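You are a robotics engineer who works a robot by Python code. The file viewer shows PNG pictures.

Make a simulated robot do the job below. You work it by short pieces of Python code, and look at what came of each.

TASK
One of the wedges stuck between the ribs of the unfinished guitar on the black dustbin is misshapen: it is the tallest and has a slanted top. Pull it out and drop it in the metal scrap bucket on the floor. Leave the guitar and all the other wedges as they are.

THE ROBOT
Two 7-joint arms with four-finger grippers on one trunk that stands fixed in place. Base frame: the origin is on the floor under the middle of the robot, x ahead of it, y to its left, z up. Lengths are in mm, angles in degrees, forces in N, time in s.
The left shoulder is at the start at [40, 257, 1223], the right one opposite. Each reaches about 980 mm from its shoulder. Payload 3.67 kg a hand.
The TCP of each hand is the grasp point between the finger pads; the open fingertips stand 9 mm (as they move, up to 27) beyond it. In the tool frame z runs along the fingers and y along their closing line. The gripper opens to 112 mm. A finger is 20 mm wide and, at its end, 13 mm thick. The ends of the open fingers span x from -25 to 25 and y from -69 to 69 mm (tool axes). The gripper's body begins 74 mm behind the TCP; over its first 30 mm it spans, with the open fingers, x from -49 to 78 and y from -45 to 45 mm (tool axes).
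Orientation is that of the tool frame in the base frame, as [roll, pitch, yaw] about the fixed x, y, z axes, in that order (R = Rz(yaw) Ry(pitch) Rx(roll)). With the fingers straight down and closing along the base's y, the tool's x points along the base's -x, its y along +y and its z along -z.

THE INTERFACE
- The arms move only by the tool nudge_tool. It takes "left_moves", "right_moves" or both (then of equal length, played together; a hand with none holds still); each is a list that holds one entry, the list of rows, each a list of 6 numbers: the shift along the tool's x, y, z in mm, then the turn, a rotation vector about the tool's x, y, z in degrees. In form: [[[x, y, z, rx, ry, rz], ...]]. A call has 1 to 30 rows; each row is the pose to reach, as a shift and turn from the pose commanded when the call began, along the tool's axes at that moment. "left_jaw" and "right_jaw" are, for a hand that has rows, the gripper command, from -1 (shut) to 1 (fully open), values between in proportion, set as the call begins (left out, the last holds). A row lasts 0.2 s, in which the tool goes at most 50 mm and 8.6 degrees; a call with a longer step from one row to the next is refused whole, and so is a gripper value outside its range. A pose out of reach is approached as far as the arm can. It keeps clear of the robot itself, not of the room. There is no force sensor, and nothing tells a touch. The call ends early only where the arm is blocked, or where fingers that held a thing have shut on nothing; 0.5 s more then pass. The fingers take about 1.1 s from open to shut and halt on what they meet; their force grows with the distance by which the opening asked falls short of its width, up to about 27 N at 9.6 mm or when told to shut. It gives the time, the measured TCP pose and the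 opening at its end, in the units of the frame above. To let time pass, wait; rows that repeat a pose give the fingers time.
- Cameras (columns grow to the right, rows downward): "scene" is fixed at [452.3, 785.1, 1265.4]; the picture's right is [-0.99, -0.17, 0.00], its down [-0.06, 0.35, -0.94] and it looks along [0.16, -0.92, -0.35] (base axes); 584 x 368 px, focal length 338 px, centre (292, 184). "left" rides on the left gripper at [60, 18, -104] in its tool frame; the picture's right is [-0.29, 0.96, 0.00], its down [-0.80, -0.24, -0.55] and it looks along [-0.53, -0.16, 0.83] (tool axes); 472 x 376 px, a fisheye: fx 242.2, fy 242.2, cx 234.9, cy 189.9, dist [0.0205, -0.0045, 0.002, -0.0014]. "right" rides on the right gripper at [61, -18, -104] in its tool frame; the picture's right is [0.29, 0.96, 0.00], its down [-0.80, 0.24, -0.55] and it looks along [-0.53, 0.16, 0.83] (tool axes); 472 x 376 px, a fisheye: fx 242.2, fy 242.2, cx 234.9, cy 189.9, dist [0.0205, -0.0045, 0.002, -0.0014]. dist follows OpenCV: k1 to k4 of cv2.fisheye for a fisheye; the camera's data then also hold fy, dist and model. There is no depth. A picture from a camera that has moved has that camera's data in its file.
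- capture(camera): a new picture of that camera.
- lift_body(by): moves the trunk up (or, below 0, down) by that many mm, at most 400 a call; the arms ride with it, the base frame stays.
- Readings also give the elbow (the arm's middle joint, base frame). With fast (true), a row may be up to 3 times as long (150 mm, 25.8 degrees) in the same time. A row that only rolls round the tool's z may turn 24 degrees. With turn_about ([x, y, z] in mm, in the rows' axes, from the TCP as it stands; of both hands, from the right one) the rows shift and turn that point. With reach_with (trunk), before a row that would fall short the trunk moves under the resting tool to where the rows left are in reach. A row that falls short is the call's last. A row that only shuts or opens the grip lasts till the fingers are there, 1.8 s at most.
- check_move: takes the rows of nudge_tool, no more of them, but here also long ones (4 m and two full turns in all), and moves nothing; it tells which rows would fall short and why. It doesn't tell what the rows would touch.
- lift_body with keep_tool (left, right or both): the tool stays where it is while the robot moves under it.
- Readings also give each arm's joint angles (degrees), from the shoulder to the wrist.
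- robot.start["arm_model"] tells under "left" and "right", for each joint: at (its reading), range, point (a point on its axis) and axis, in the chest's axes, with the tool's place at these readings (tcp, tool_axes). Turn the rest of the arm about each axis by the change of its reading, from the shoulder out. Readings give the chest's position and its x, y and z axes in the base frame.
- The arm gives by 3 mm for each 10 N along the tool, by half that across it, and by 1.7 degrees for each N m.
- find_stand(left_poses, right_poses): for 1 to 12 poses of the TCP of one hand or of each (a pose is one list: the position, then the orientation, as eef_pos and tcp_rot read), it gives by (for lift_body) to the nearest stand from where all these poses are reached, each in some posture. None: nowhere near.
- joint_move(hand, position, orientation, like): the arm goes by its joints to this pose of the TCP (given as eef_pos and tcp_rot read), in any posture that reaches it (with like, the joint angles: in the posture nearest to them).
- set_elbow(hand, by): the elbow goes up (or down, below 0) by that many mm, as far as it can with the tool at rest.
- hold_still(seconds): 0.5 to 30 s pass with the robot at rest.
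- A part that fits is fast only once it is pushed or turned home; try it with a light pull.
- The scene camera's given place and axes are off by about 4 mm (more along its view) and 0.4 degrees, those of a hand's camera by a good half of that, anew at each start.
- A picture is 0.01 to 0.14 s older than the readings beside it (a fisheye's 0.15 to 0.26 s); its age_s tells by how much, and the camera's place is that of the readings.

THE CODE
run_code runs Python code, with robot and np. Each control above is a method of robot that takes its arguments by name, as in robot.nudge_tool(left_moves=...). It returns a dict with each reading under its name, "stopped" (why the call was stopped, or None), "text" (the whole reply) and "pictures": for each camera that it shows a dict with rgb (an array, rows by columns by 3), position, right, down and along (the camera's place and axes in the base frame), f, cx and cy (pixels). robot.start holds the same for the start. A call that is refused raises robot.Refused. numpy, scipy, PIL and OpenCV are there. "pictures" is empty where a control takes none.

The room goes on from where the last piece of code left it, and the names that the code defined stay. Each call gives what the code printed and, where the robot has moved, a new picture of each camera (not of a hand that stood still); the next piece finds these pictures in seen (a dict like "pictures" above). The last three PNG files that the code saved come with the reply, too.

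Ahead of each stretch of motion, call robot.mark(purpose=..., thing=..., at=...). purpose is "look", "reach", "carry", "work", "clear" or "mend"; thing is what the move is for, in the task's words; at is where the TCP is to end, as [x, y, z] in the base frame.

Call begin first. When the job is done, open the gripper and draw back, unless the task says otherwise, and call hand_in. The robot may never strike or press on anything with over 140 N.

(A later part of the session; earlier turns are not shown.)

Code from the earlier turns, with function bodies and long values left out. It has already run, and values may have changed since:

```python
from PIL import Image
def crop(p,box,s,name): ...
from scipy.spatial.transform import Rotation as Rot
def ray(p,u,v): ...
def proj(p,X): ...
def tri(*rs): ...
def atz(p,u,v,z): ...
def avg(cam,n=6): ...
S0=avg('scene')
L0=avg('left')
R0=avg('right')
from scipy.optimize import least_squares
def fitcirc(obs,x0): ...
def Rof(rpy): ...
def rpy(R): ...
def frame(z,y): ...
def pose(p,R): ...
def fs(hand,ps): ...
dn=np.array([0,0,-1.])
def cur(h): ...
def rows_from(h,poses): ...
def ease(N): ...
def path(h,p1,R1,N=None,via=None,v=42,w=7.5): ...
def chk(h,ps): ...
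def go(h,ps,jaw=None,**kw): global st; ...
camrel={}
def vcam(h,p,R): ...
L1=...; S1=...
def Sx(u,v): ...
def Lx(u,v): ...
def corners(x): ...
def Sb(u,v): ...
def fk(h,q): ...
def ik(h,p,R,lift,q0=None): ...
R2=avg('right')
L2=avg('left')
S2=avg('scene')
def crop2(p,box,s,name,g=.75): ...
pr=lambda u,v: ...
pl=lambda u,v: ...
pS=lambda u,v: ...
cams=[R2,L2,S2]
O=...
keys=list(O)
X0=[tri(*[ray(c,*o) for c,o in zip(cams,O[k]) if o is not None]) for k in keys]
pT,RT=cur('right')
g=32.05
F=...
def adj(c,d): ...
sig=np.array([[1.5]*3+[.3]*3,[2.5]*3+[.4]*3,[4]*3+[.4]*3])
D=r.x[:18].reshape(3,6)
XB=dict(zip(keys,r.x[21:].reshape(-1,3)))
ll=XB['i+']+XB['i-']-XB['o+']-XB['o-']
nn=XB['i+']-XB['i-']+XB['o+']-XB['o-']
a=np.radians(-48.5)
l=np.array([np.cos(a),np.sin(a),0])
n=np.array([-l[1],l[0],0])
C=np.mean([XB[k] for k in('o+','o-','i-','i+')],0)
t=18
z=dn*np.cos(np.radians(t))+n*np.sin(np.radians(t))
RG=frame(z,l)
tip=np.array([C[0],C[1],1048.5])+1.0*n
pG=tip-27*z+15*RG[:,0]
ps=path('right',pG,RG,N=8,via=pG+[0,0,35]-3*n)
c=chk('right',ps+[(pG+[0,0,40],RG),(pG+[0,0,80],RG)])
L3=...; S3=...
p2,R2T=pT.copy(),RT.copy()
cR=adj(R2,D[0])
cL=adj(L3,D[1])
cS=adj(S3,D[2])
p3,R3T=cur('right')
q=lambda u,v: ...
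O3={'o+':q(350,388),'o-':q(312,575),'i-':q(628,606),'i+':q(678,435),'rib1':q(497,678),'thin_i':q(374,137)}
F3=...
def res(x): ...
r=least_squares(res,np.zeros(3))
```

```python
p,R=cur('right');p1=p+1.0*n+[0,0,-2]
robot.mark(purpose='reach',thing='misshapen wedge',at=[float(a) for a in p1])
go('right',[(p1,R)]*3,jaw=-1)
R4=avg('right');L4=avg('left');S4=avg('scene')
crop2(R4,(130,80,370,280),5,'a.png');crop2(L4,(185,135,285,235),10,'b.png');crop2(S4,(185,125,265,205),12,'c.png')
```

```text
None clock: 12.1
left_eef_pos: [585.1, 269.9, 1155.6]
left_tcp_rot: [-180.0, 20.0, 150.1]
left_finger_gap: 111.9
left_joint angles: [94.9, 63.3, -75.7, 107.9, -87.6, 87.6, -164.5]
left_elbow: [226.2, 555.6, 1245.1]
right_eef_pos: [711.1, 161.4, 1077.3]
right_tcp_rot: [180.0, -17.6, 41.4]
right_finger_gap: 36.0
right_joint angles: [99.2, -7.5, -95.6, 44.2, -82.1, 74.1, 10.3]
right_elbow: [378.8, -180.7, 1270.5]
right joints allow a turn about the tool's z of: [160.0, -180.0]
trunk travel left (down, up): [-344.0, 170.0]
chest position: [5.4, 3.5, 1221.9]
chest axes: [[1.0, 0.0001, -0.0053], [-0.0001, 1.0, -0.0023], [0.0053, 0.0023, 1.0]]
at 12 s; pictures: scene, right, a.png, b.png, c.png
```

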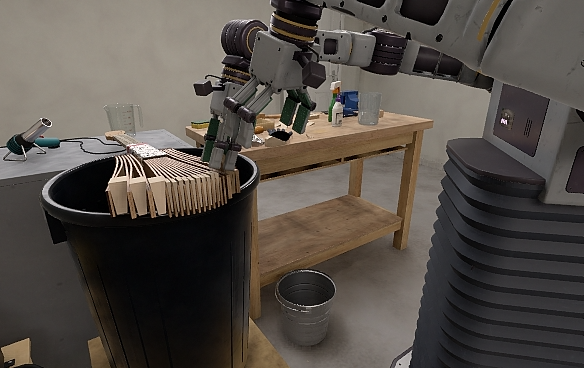

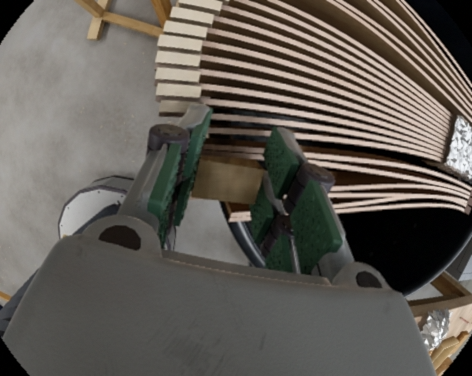

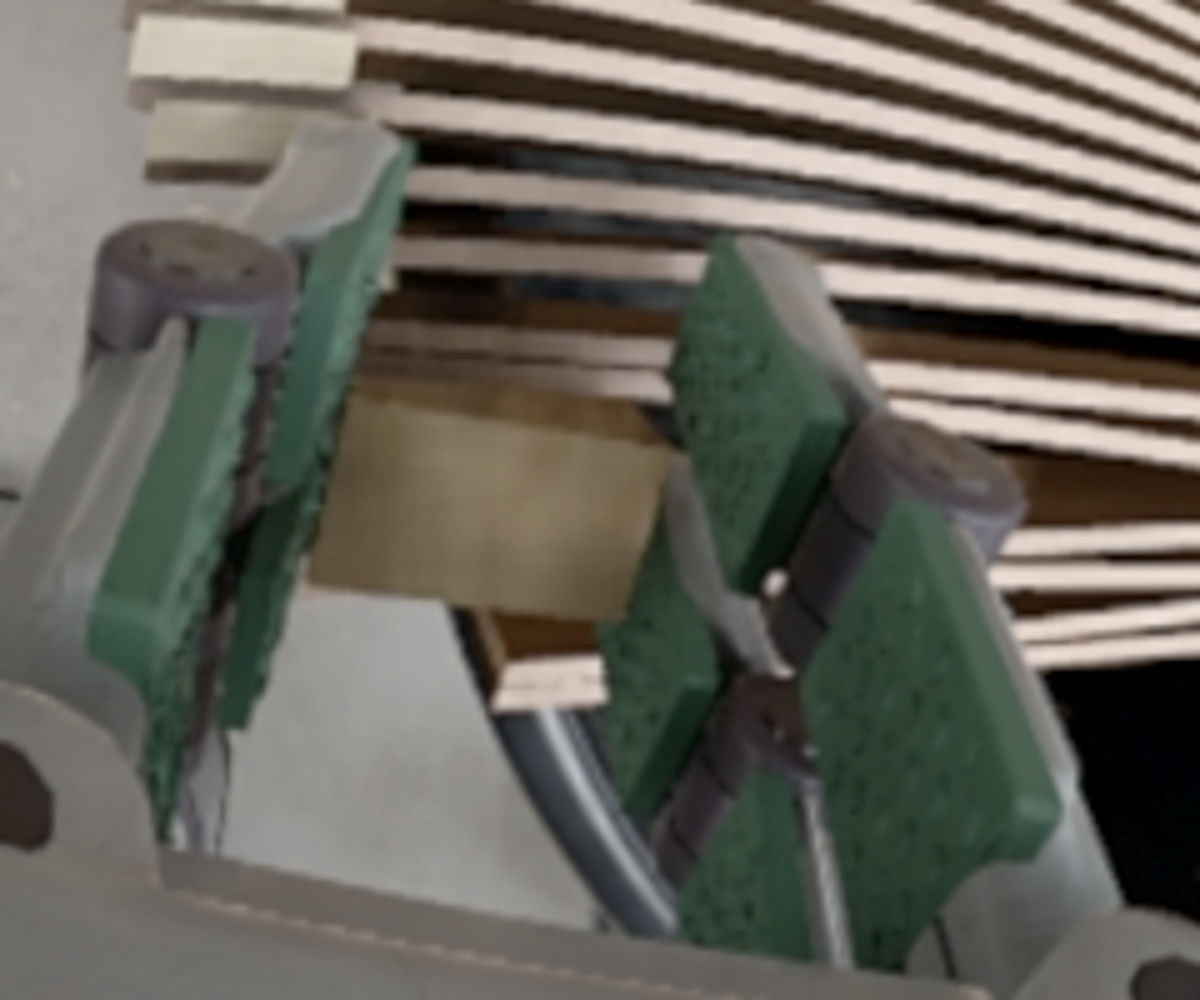

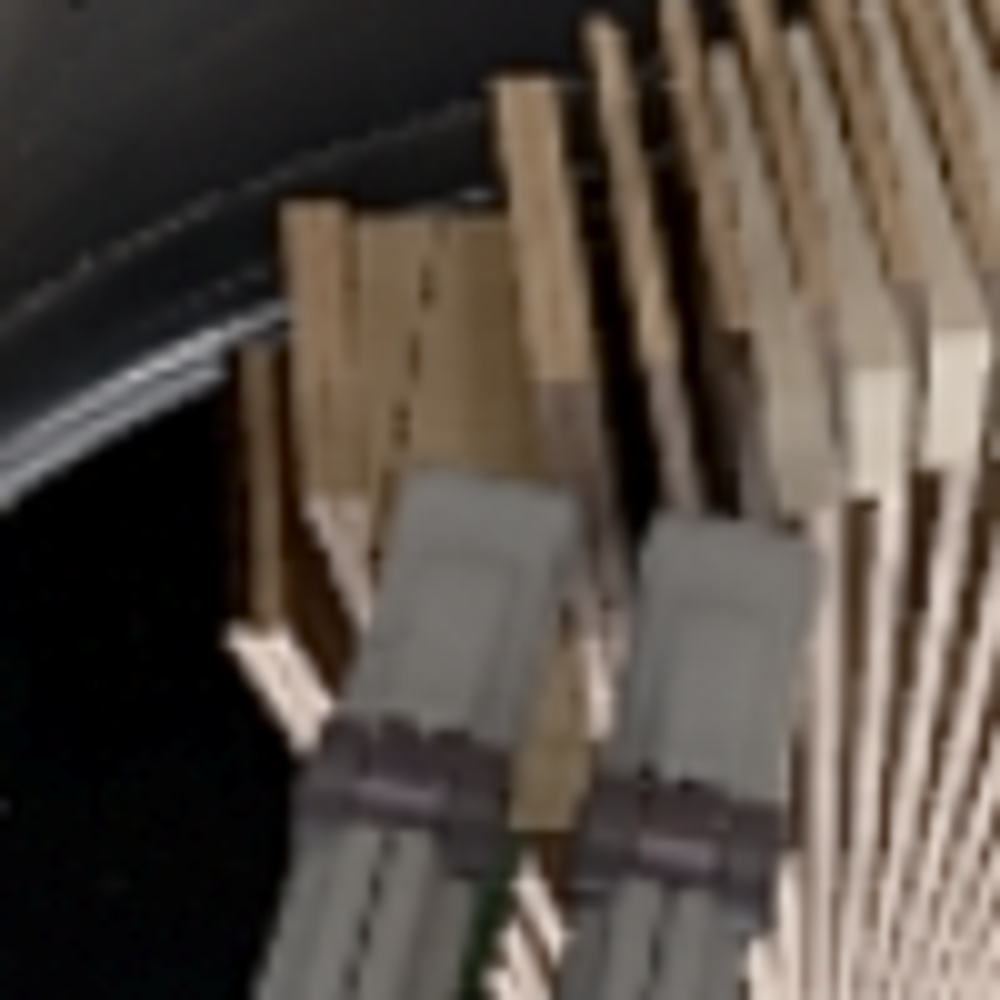

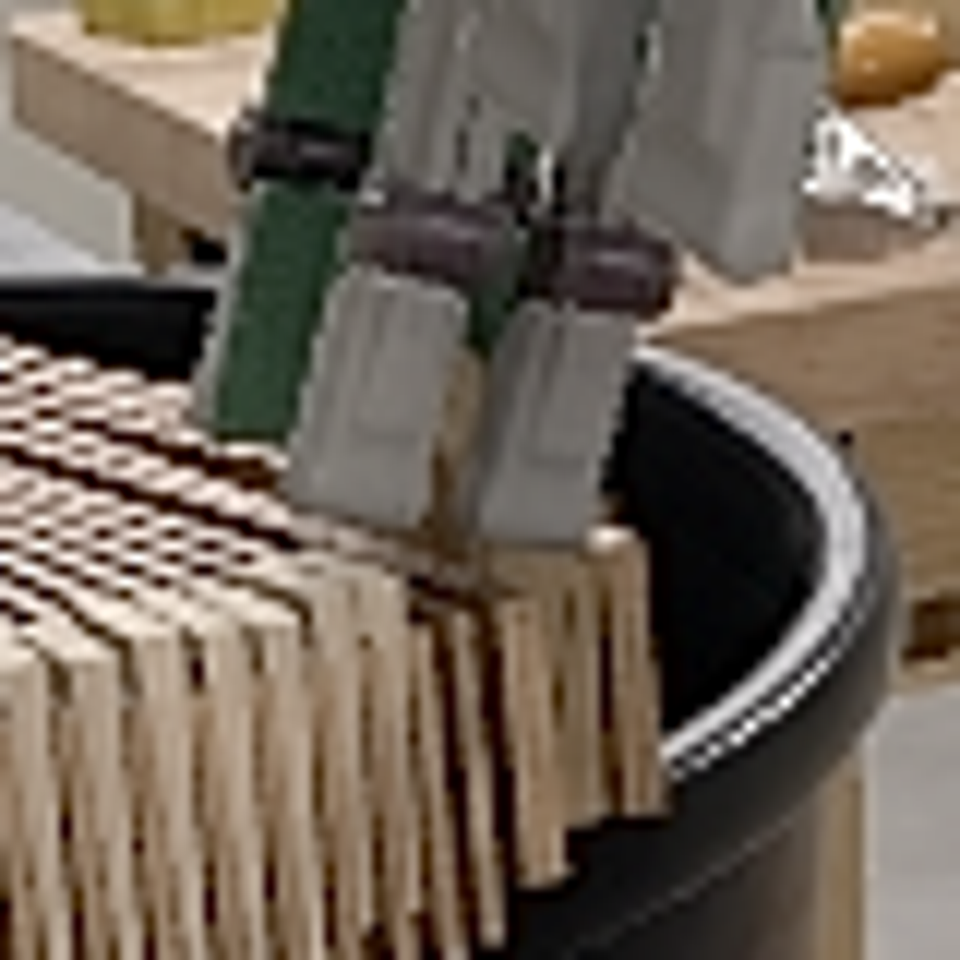

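```python
def side(ps,box,s,name,g=.7):
    ims=[np.array(Image.fromarray((255*(p['rgb']/255.)**g).astype(np.uint8)).crop(box).resize(((box[2]-box[0])*s,(box[3]-box[1])*s),Image.LANCZOS)) for p in ps]
    Image.fromarray(np.hstack(ims)).save(name)
side([L1,L3,L4],(205,138,250,200),11,'a.png');side([S1,S3,S4],(218,160,248,205),16,'b.png')
```

```text
at 12 s; pictures: a.png, b.png
```

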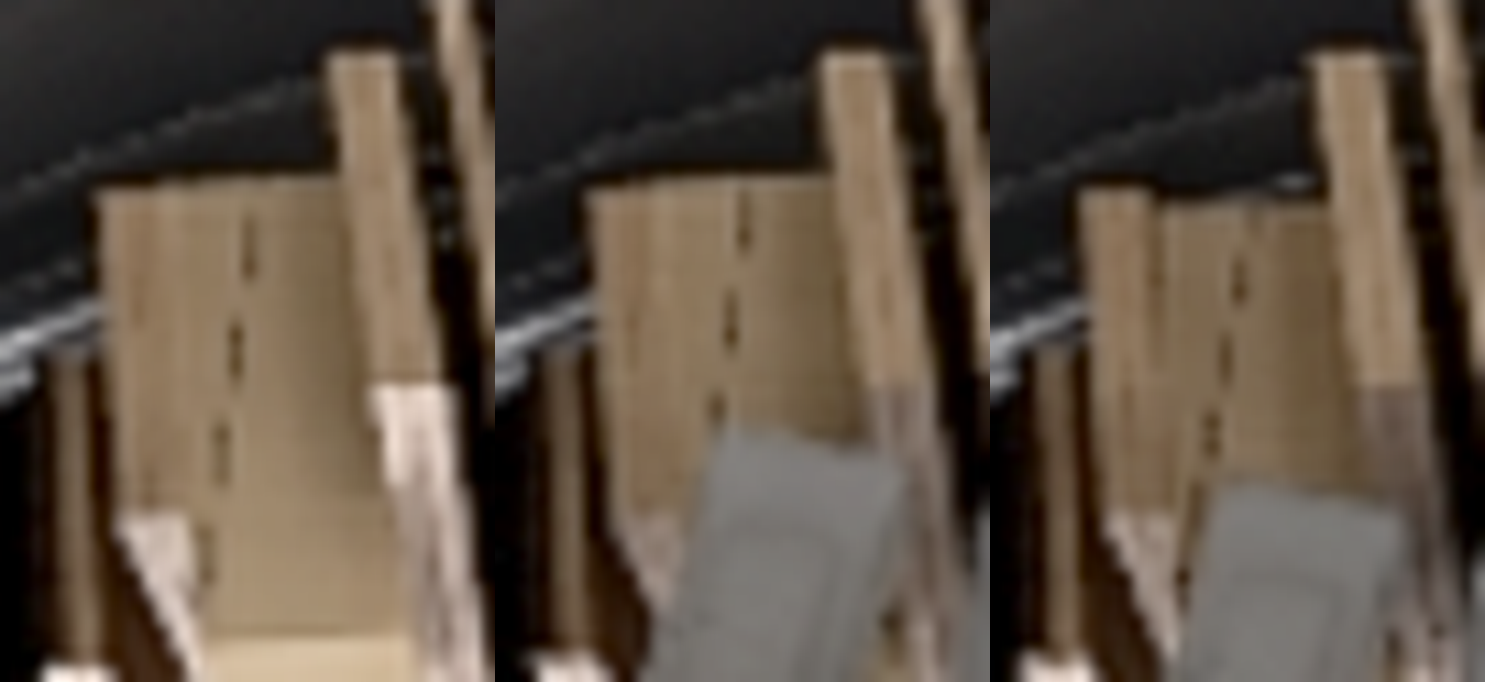

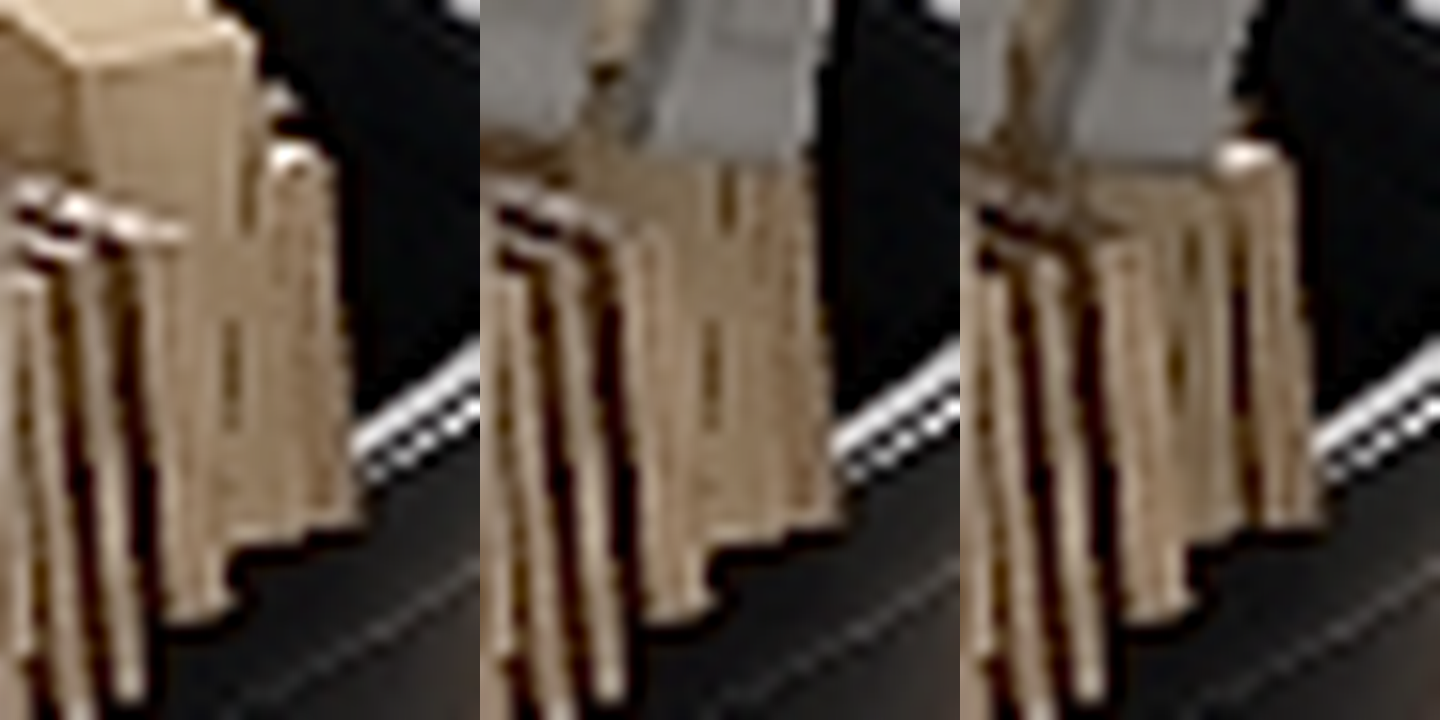

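```python
p,R=cur('right');p1=p+[0,0,15]
robot.mark(purpose='work',thing='misshapen wedge',at=[float(a) for a in p+[0,0,85]])
go('right',path('right',p1,R,N=5))
R5=avg('right');L5=avg('left');S5=avg('scene')
side([L4,L5],(190,125,280,225),8,'a.png');side([S4,S5],(170,140,260,225),8,'b.png');side([R4,R5],(150,80,330,260),4,'c.png')
```

```text
None clock: 13.4
left_eef_pos: [585.2, 269.7, 1155.6]
left_tcp_rot: [-180.0, 20.0, 150.1]
left_finger_gap: 111.9
left_joint angles: [94.9, 63.3, -75.7, 108.0, -87.6, 87.6, -164.5]
left_elbow: [226.2, 555.6, 1245.1]
right_eef_pos: [711.8, 161.5, 1091.5]
right_tcp_rot: [-180.0, -17.9, 41.6]
right_finger_gap: 36.0
right_joint angles: [100.2, -7.7, -95.1, 43.8, -81.7, 75.1, 10.1]
right_elbow: [377.7, -180.3, 1279.6]
right joints allow a turn about the tool's z of: [160.0, -180.0]
trunk travel left (down, up): [-344.0, 170.0]
chest position: [5.6, 3.4, 1221.9]
chest axes: [[1.0, 0.0, -0.0054], [0.0, 1.0, -0.0022], [0.0054, 0.0022, 1.0]]
at 13 s; pictures: scene, right, a.png, b.png, c.png
```

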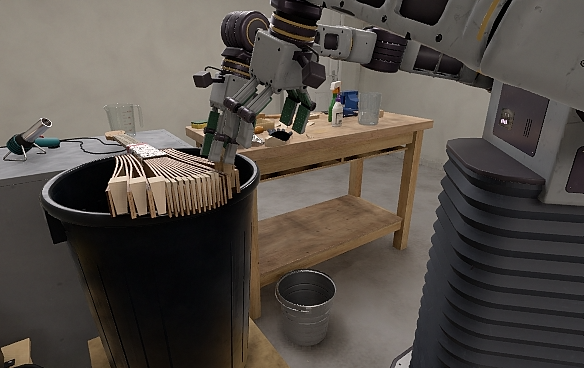

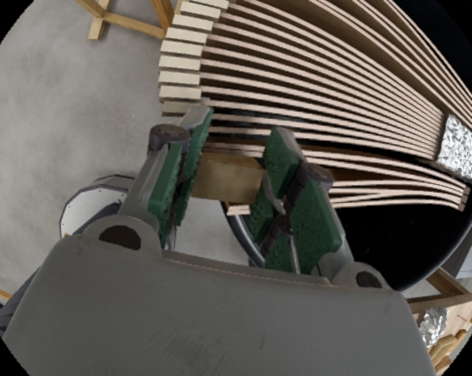

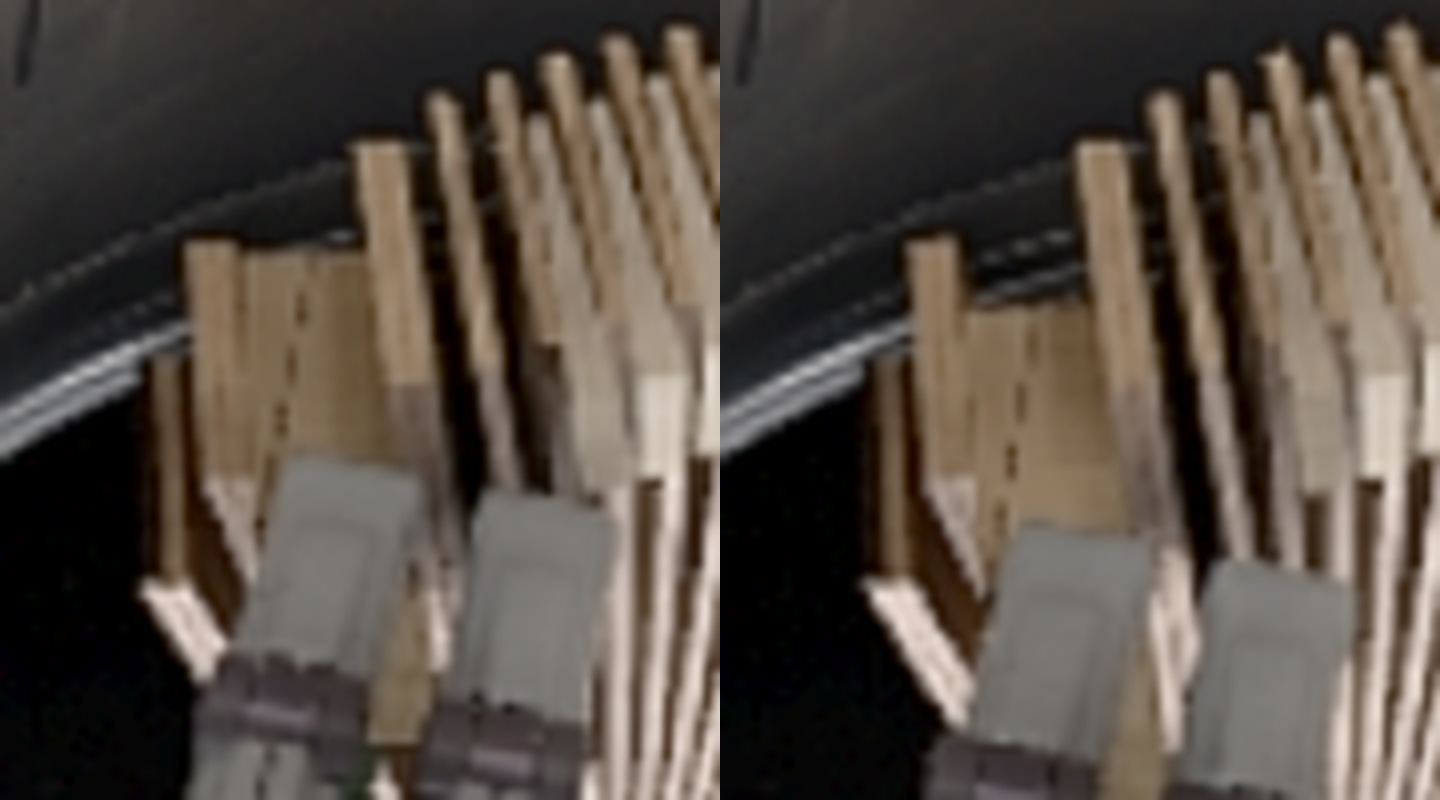

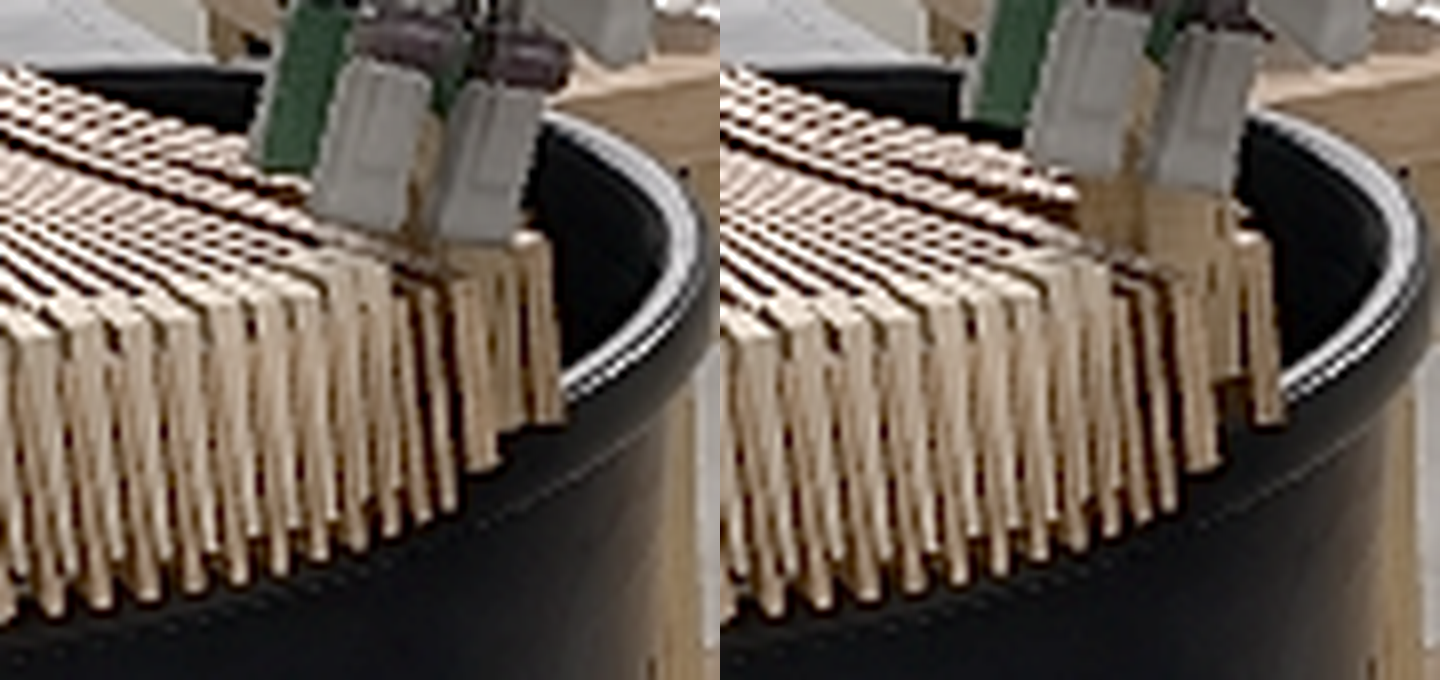

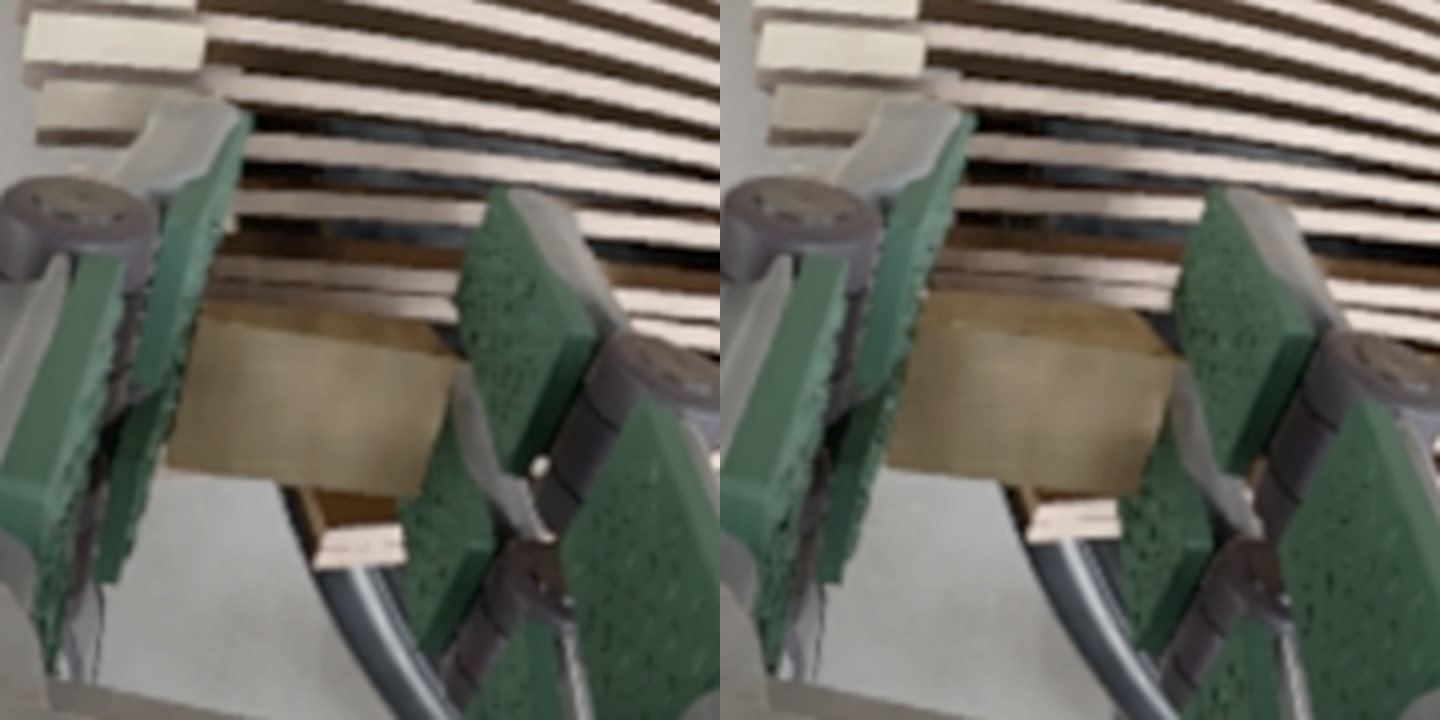

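```python
p,R=cur('right');p1=p+[0,0,65]
robot.mark(purpose='work',thing='misshapen wedge',at=[float(a) for a in p1])
go('right',path('right',p1,R,N=9))
R6=avg('right');L6=avg('left');S6=avg('scene')
side([L1,L6],(185,125,285,275),7,'a.png');side([S0,S6],(170,110,260,225),8,'b.png')
```

```text
None clock: 15.5
left_eef_pos: [585.1, 269.5, 1155.7]
left_tcp_rot: [-180.0, 20.0, 150.1]
left_finger_gap: 111.9
left_joint angles: [94.9, 63.3, -75.7, 107.9, -87.6, 87.6, -164.5]
left_elbow: [226.2, 555.6, 1245.1]
right_eef_pos: [711.1, 160.5, 1158.1]
right_tcp_rot: [179.9, -17.7, 41.6]
right_finger_gap: 36.0
right_joint angles: [104.7, -10.3, -92.3, 37.8, -79.6, 80.6, 7.2]
right_elbow: [368.3, -164.3, 1305.0]
right joints allow a turn about the tool's z of: [160.0, -170.0]
trunk travel left (down, up): [-344.0, 170.0]
chest position: [5.3, 3.3, 1221.9]
chest axes: [[1.0, 0.0, -0.0052], [0.0, 1.0, -0.0021], [0.0052, 0.0021, 1.0]]
at 15 s; pictures: scene, right, a.png, b.png
```

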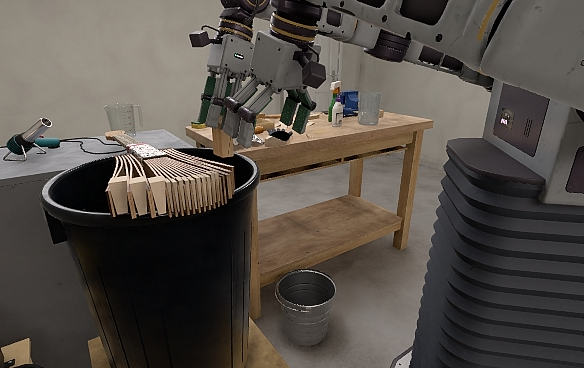

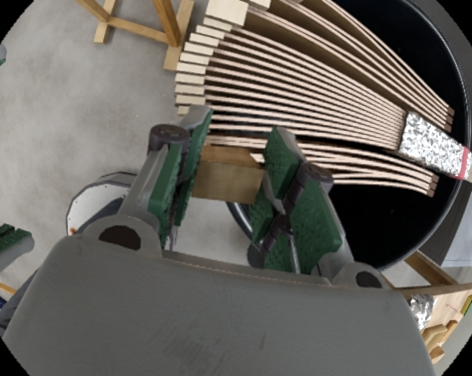

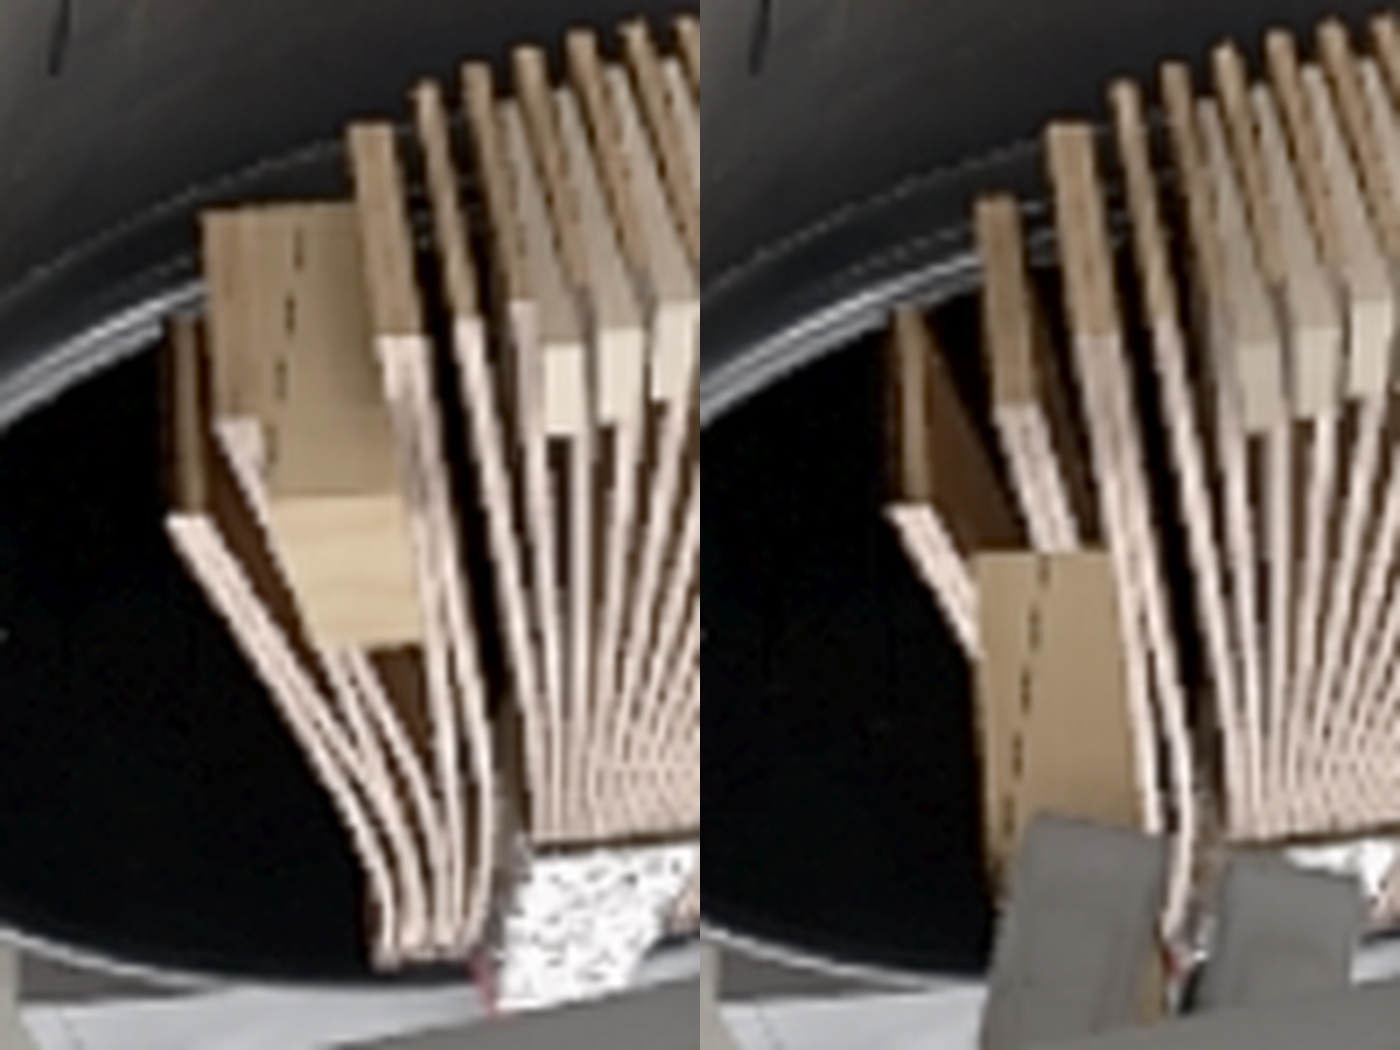

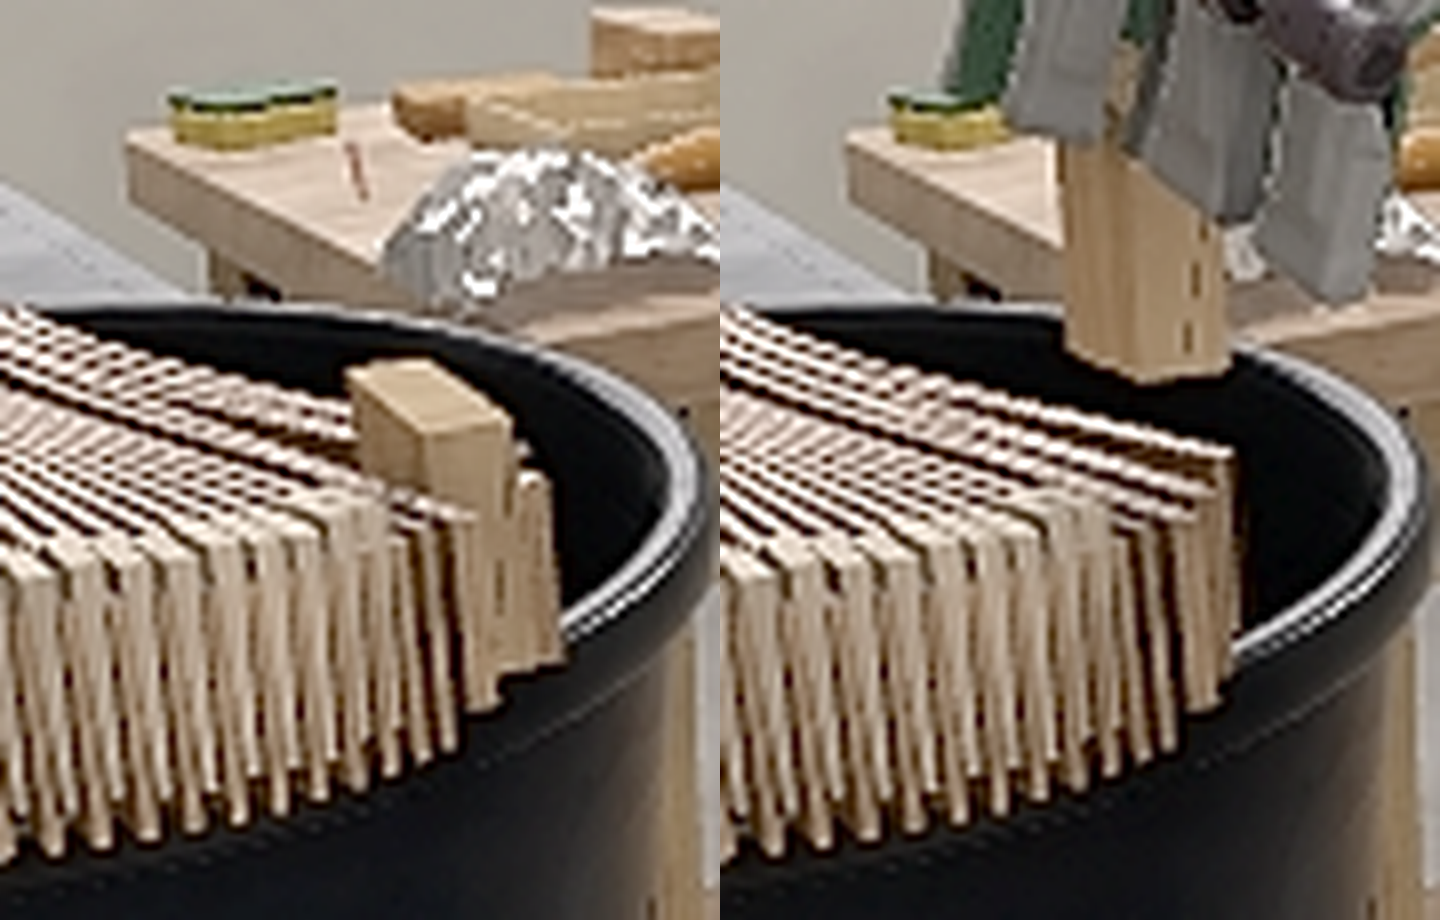

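```python
crop2(L1,(0,40,230,340),4,'a.png');crop2(S0,(180,90,450,360),4,'b.png')
l0=lambda u,v:ray(L0,u/3-.5,v/3-.5);r0=lambda u,v:ray(R0,u/3-.5,v/3-.5);s0=lambda u,v:ray(cS,u/2-.5,v/2-.5)
print('leg foot',tri(l0(490,455),r0(512,368),s0(512,637)))
print('stand feet',tri(l0(1215,112),r0(1225,462)),tri(l0(1075,255),r0(1070,490)))
print('cab corner',tri(l0(557,525),r0(528,472)))
print('stool corner',tri(l0(732,222),r0(903,370)))
print('far leg foot',atz(cS,400,249,0))
for z in(800,850,900,950):print(z,atz(cS,433,121,z).round(),atz(cS,250,150,z).round(),atz(cS,186,127,z).round())
print('glove',tri(l0(110,795),r0(85,580)))
```

```text
leg foot (array([ 875.22324346, -546.61678373,  -16.76806361]), [9.5, 13.0, 5.9])
stand feet (array([543.48069583, 978.74918593,  53.67337184]), [0.3, 0.3]) (array([778.85124578, 660.80893686,  -7.88519059]), [13.6, 13.6])
cab corner (array([1084.28711744, -478.38523733,  -31.80800727]), [0.6, 0.6])
stool corner (array([559.15417622,  43.14114719, 362.95918881]), [6.3, 6.3])
far leg foot [   65.94894575 -1345.70094984     0.        ]
800 [ -143. -1870.   800.] [ 961. -848.  800.] [ 1559. -1342.   800.]
850 [  -78. -1583.   850.] [ 906. -671.  850.] [ 1439. -1112.   850.]
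900 [  -14. -1296.   900.] [ 851. -495.  900.] [1320. -882.  900.]
950 [   51. -1009.   950.] [ 796. -318.  950.] [1200. -652.  950.]
glove (array([ 778.10002979, -757.2358573 ,  917.49940463]), [1.0, 1.0])
at 15 s; pictures: a.png, b.png
```

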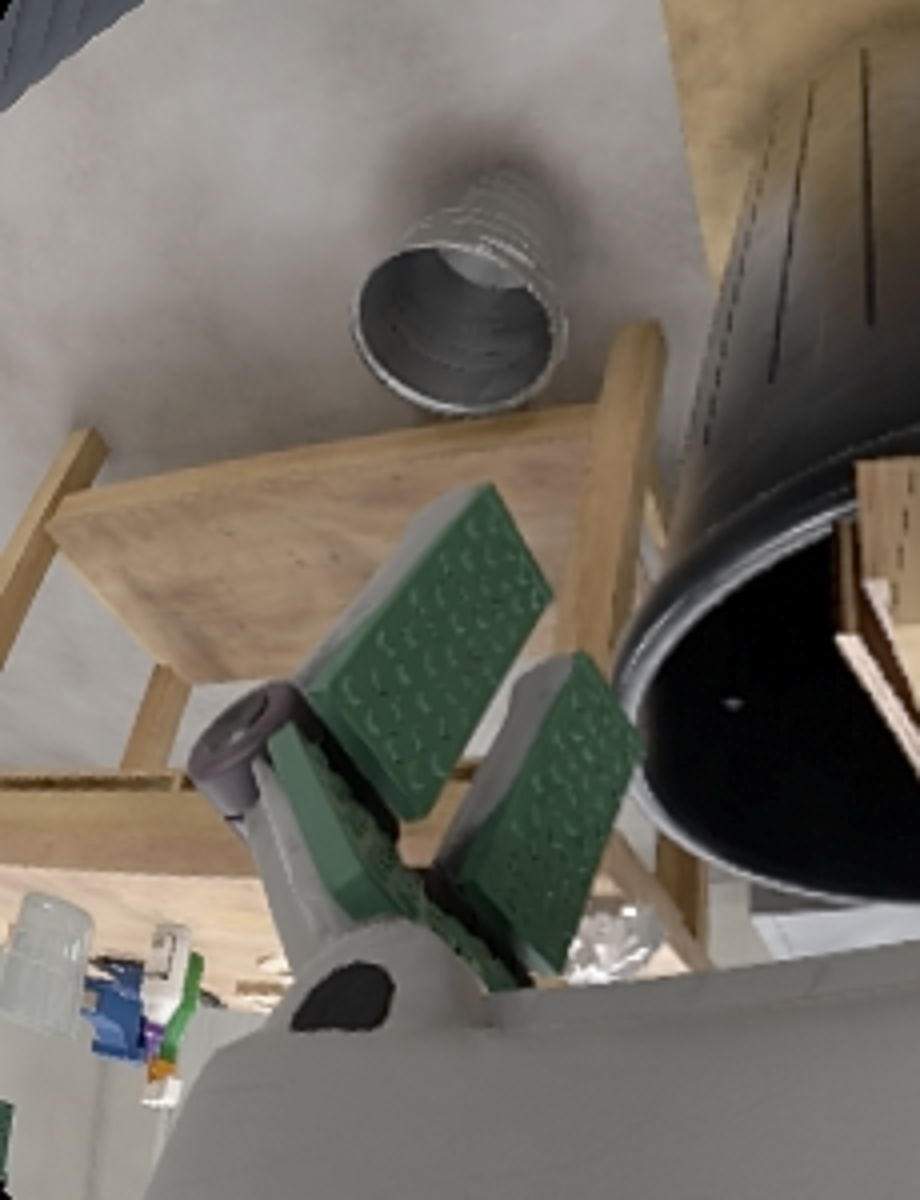

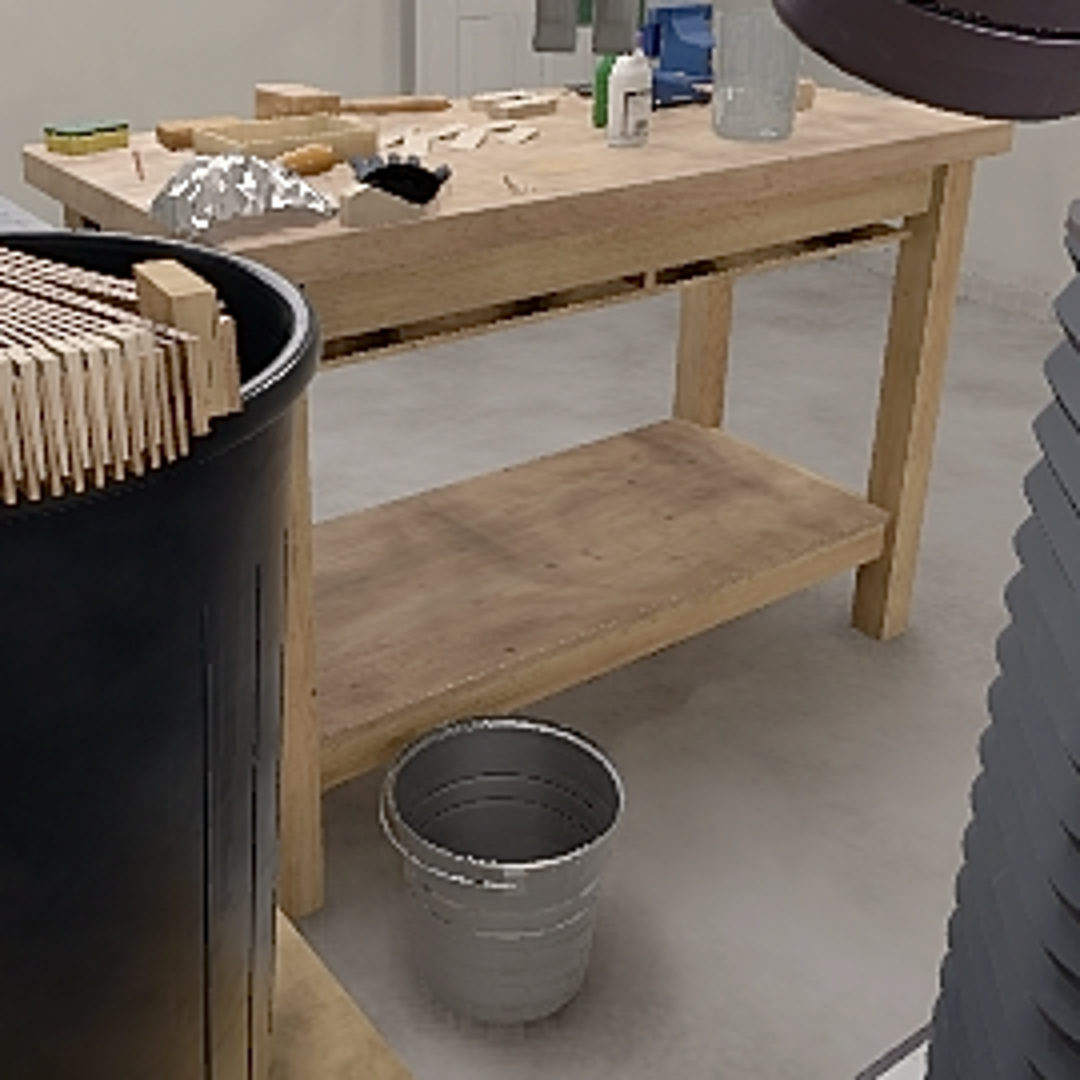

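```python
def path2(h,p1,R1,via,N,acc=.22):
    p0,R0_=cur(h);p1=np.array(p1,float);c=np.array(via,float);rv=Rot.from_matrix(R0_.T@R1).as_rotvec()
    s=np.linspace(0,1,400)[:,None];B=(1-s)**2*p0+2*s*(1-s)*c+s*s*p1
    a=np.r_[0,np.cumsum(np.linalg.norm(np.diff(B,axis=0),axis=1))];a/=a[-1]
    tt=(np.arange(N)+.5)/N;v=np.minimum(1,np.minimum(tt,1-tt)/acc);u=np.cumsum(v)/v.sum()
    return [(np.array([np.interp(x,a,B[:,i]) for i in range(3)]),R0_@Rot.from_rotvec(rv*x).as_matrix()) for x in u]
obs=[(R0,u/3-.5,v/3-.5) for u,v in [(528,180),(438,268),(530,356),(618,268)]]+[(L0,u/3-.5,v/3-.5) for u,v in [(400,281),(316,362),(400,447),(484,362)]]+[(cS,179.5+u/4,89.5+v/4) for u,v in [(390,795),(622,795),(505,718),(510,865)]]+[(L1,u/4-.5,39.5+v/4) for u,v in [(355,315),(445,243),(560,340),(470,414)]]
print(fitcirc(obs,[600,-500,250,120]))
for t,yaw,zz in [(18,0,660),(22,-10,640),(25,-15,640),(25,0,640),(30,-15,630)]:
    f=np.array([np.cos(np.radians(yaw)),np.sin(np.radians(yaw)),0]);z=dn*np.cos(np.radians(t))+f*np.sin(np.radians(t))
    R=frame(z,[f[1],-f[0],0]);p=[595,-497,zz]
    ps=path2('right',p,R,[420,-200,1170],28)
    print(t,yaw,zz,np.linalg.norm(np.diff([a for a,b in ps],axis=0),axis=1).max().round(),chk('right',ps),ik('right',np.array(p),R,0))
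```

```text
(array([ 607.14111994, -506.25669144,  253.06406663,  136.92345101]), array([ 3. ,  3.8, -7. , -2.5,  4.5,  5.5, -3.1,  9.6,  4.5, -9.5,  1.5,
       -8.7, -1.7,  2.4,  3.2, -5.6]))
18 0 660 42.0 every row is in reach (array([  70.,   58., -114.,   72.,  -96.,   30.,   21.]), np.float64(0.0))
22 -10 640 43.0 every row is in reach (array([  64.,   58., -110.,   72., -112.,   28.,   44.]), np.float64(0.0))
25 -15 640 43.0 every row is in reach (array([  60.,   59., -104.,   74., -125.,   30.,   57.]), np.float64(0.0))
25 0 640 43.0 every row is in reach (array([  64.,   59., -110.,   72., -108.,   22.,   31.]), np.float64(0.0))
30 -15 630 43.0 every row is in reach (array([  50.,   59.,  -93.,   74., -139.,   29.,   65.]), np.float64(0.0))
at 15 s; pictures: scene
```

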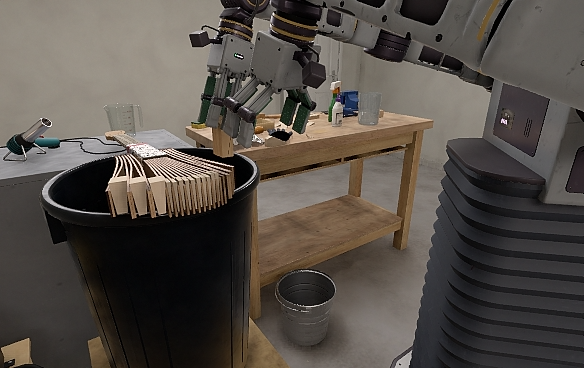

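```python
t,yaw=18,0
f=np.array([1.,0,0]);z=dn*np.cos(np.radians(t))+f*np.sin(np.radians(t))
RB=frame(z,[0,-1,0]);p=[603,-500,590]
ps=path2('right',p,RB,[410,-200,1170],29)
c=chk('right',ps);print(c)
if c.startswith('every'):
    robot.mark(purpose='carry',thing='misshapen wedge',at=[603,-500,330])
    go('right',ps)
    R7=avg('right');S7=avg('scene');L7=avg('left')
    crop2(R7,(0,0,472,376),2,'a.png');crop2(L7,(0,0,472,376),2,'b.png')
```

```text
every row is in reach
None clock: 22.4
left_eef_pos: [584.2, 267.4, 1155.4]
left_tcp_rot: [180.0, 20.0, 150.0]
left_finger_gap: 111.9
left_joint angles: [94.7, 63.4, -75.7, 107.8, -87.6, 87.5, -164.8]
left_elbow: [225.2, 555.5, 1247.4]
right_eef_pos: [605.1, -497.3, 586.5]
right_tcp_rot: [-179.6, -18.0, 0.1]
right_finger_gap: 36.0
right_joint angles: [61.8, 49.0, -113.8, 56.8, -85.0, 24.2, 11.4]
right_elbow: [254.9, -503.8, 1093.5]
right joints allow a turn about the tool's z of: [170.0, -180.0]
trunk travel left (down, up): [-344.0, 170.0]
chest position: [5.2, -0.2, 1222.2]
chest axes: [[1.0, 0.0, -0.0046], [0.0, 1.0, 0.0004], [0.0046, -0.0004, 1.0]]
at 22 s; pictures: scene, right, a.png, b.png
```

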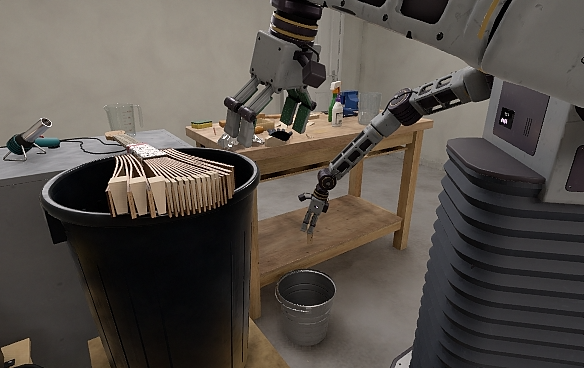

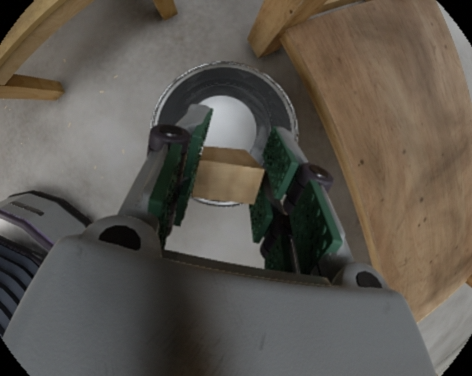

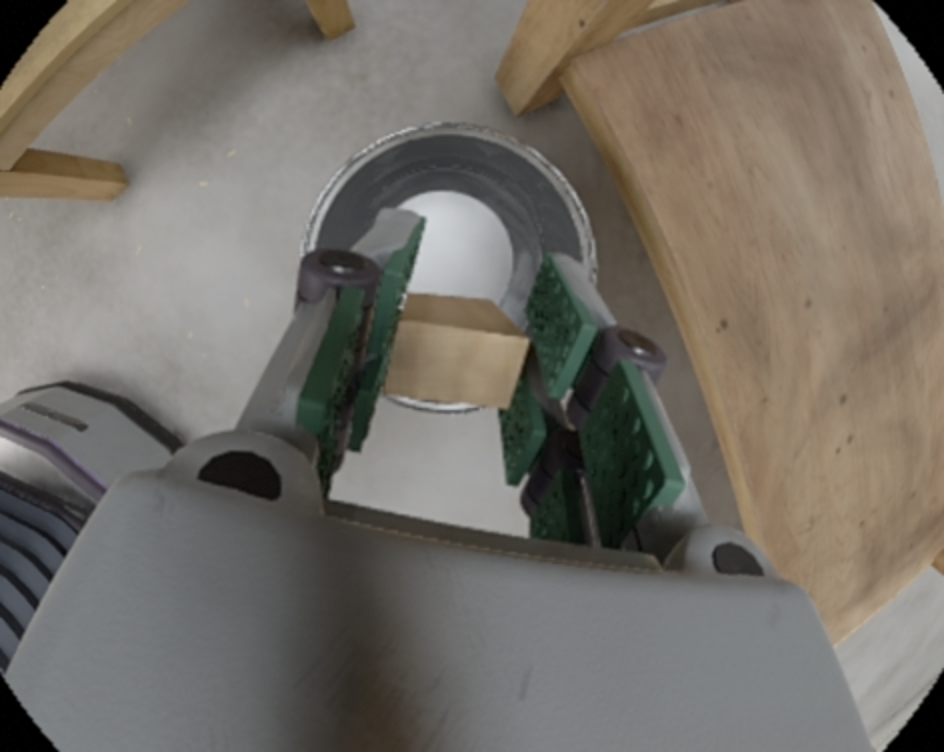

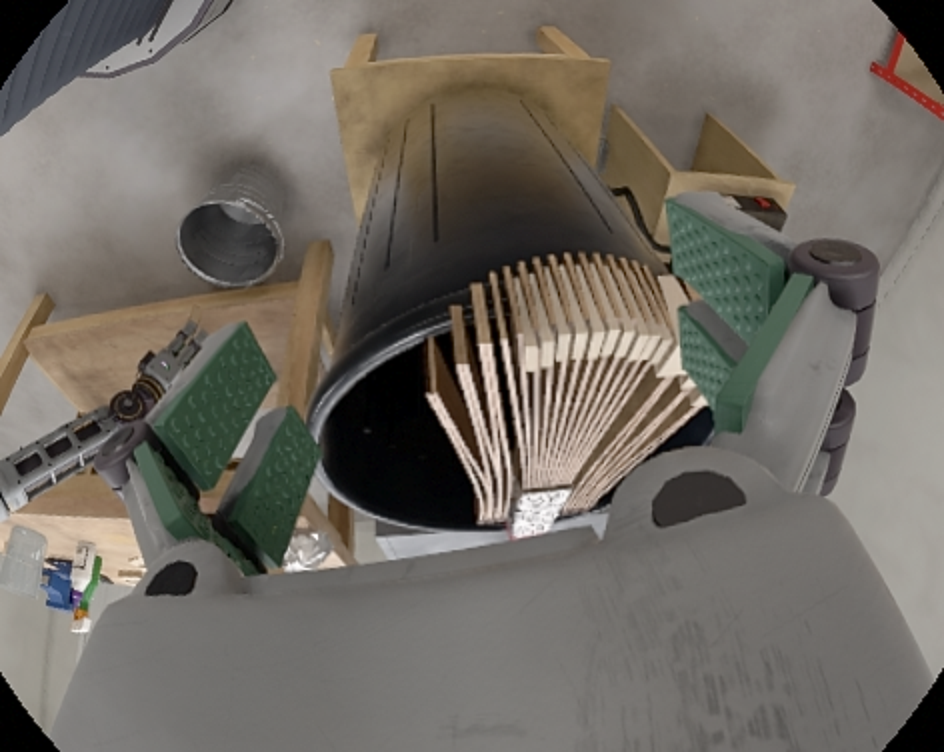

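```python
o2=obs+[(R7,u/2-.5,v/2-.5) for u,v in [(450,130),(310,240),(590,262),(450,408),(360,162),(545,168)]]
bc,e=fitcirc(o2,[600,-500,250,120]);print(bc.round(),e)
p,R=cur('right');wp=p+R@[-15,0,27];print(wp.round())
pl_,Rl=cur('left');print([(pl_+Rl@[a,b,9]).round() for a in(-25,25) for b in(-69,69)])
if np.hypot(*(wp[:2]-bc[:2]))<30:
    robot.mark(purpose='carry',thing='misshapen wedge',at=[605,-497,326])
    st=robot.lift_body(by=-260);print(st['stopped'],st['text'])
```

```text
[ 607. -506.  253.  136.] [ 4.   4.8 -6.4 -1.9  5.2  6.7 -2.3 10.   5.  -8.5  2.8 -8.5 -0.6  2.8
  3.6 -4.5 -0.9 -0.3 -2.1 -5.5 -1.1 -2.1]
[ 599. -497.  556.]
[array([ 573.,  194., 1155.]), array([ 642.,  314., 1155.]), array([ 532.,  218., 1138.]), array([ 601.,  337., 1138.])]
None clock: 26.1
left_eef_pos: [583.9, 267.3, 897.2]
left_tcp_rot: [180.0, 20.0, 150.0]
left_finger_gap: 111.9
left_joint angles: [94.8, 63.3, -75.6, 107.6, -87.5, 87.6, -164.9]
left_elbow: [223.9, 554.4, 985.1]
right_eef_pos: [603.9, -496.1, 328.0]
right_tcp_rot: [-179.6, -18.0, 0.1]
right_finger_gap: 36.0
right_joint angles: [62.4, 48.9, -114.5, 56.8, -84.4, 24.2, 11.3]
right_elbow: [257.6, -503.6, 834.8]
trunk travel left (down, up): [-84.0, 430.0]
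chest position: [4.7, -0.7, 962.5]
chest axes: [[1.0, 0.0, -0.0044], [0.0, 1.0, 0.0004], [0.0044, -0.0004, 1.0]]
at 26 s; pictures: scene, right, left
```

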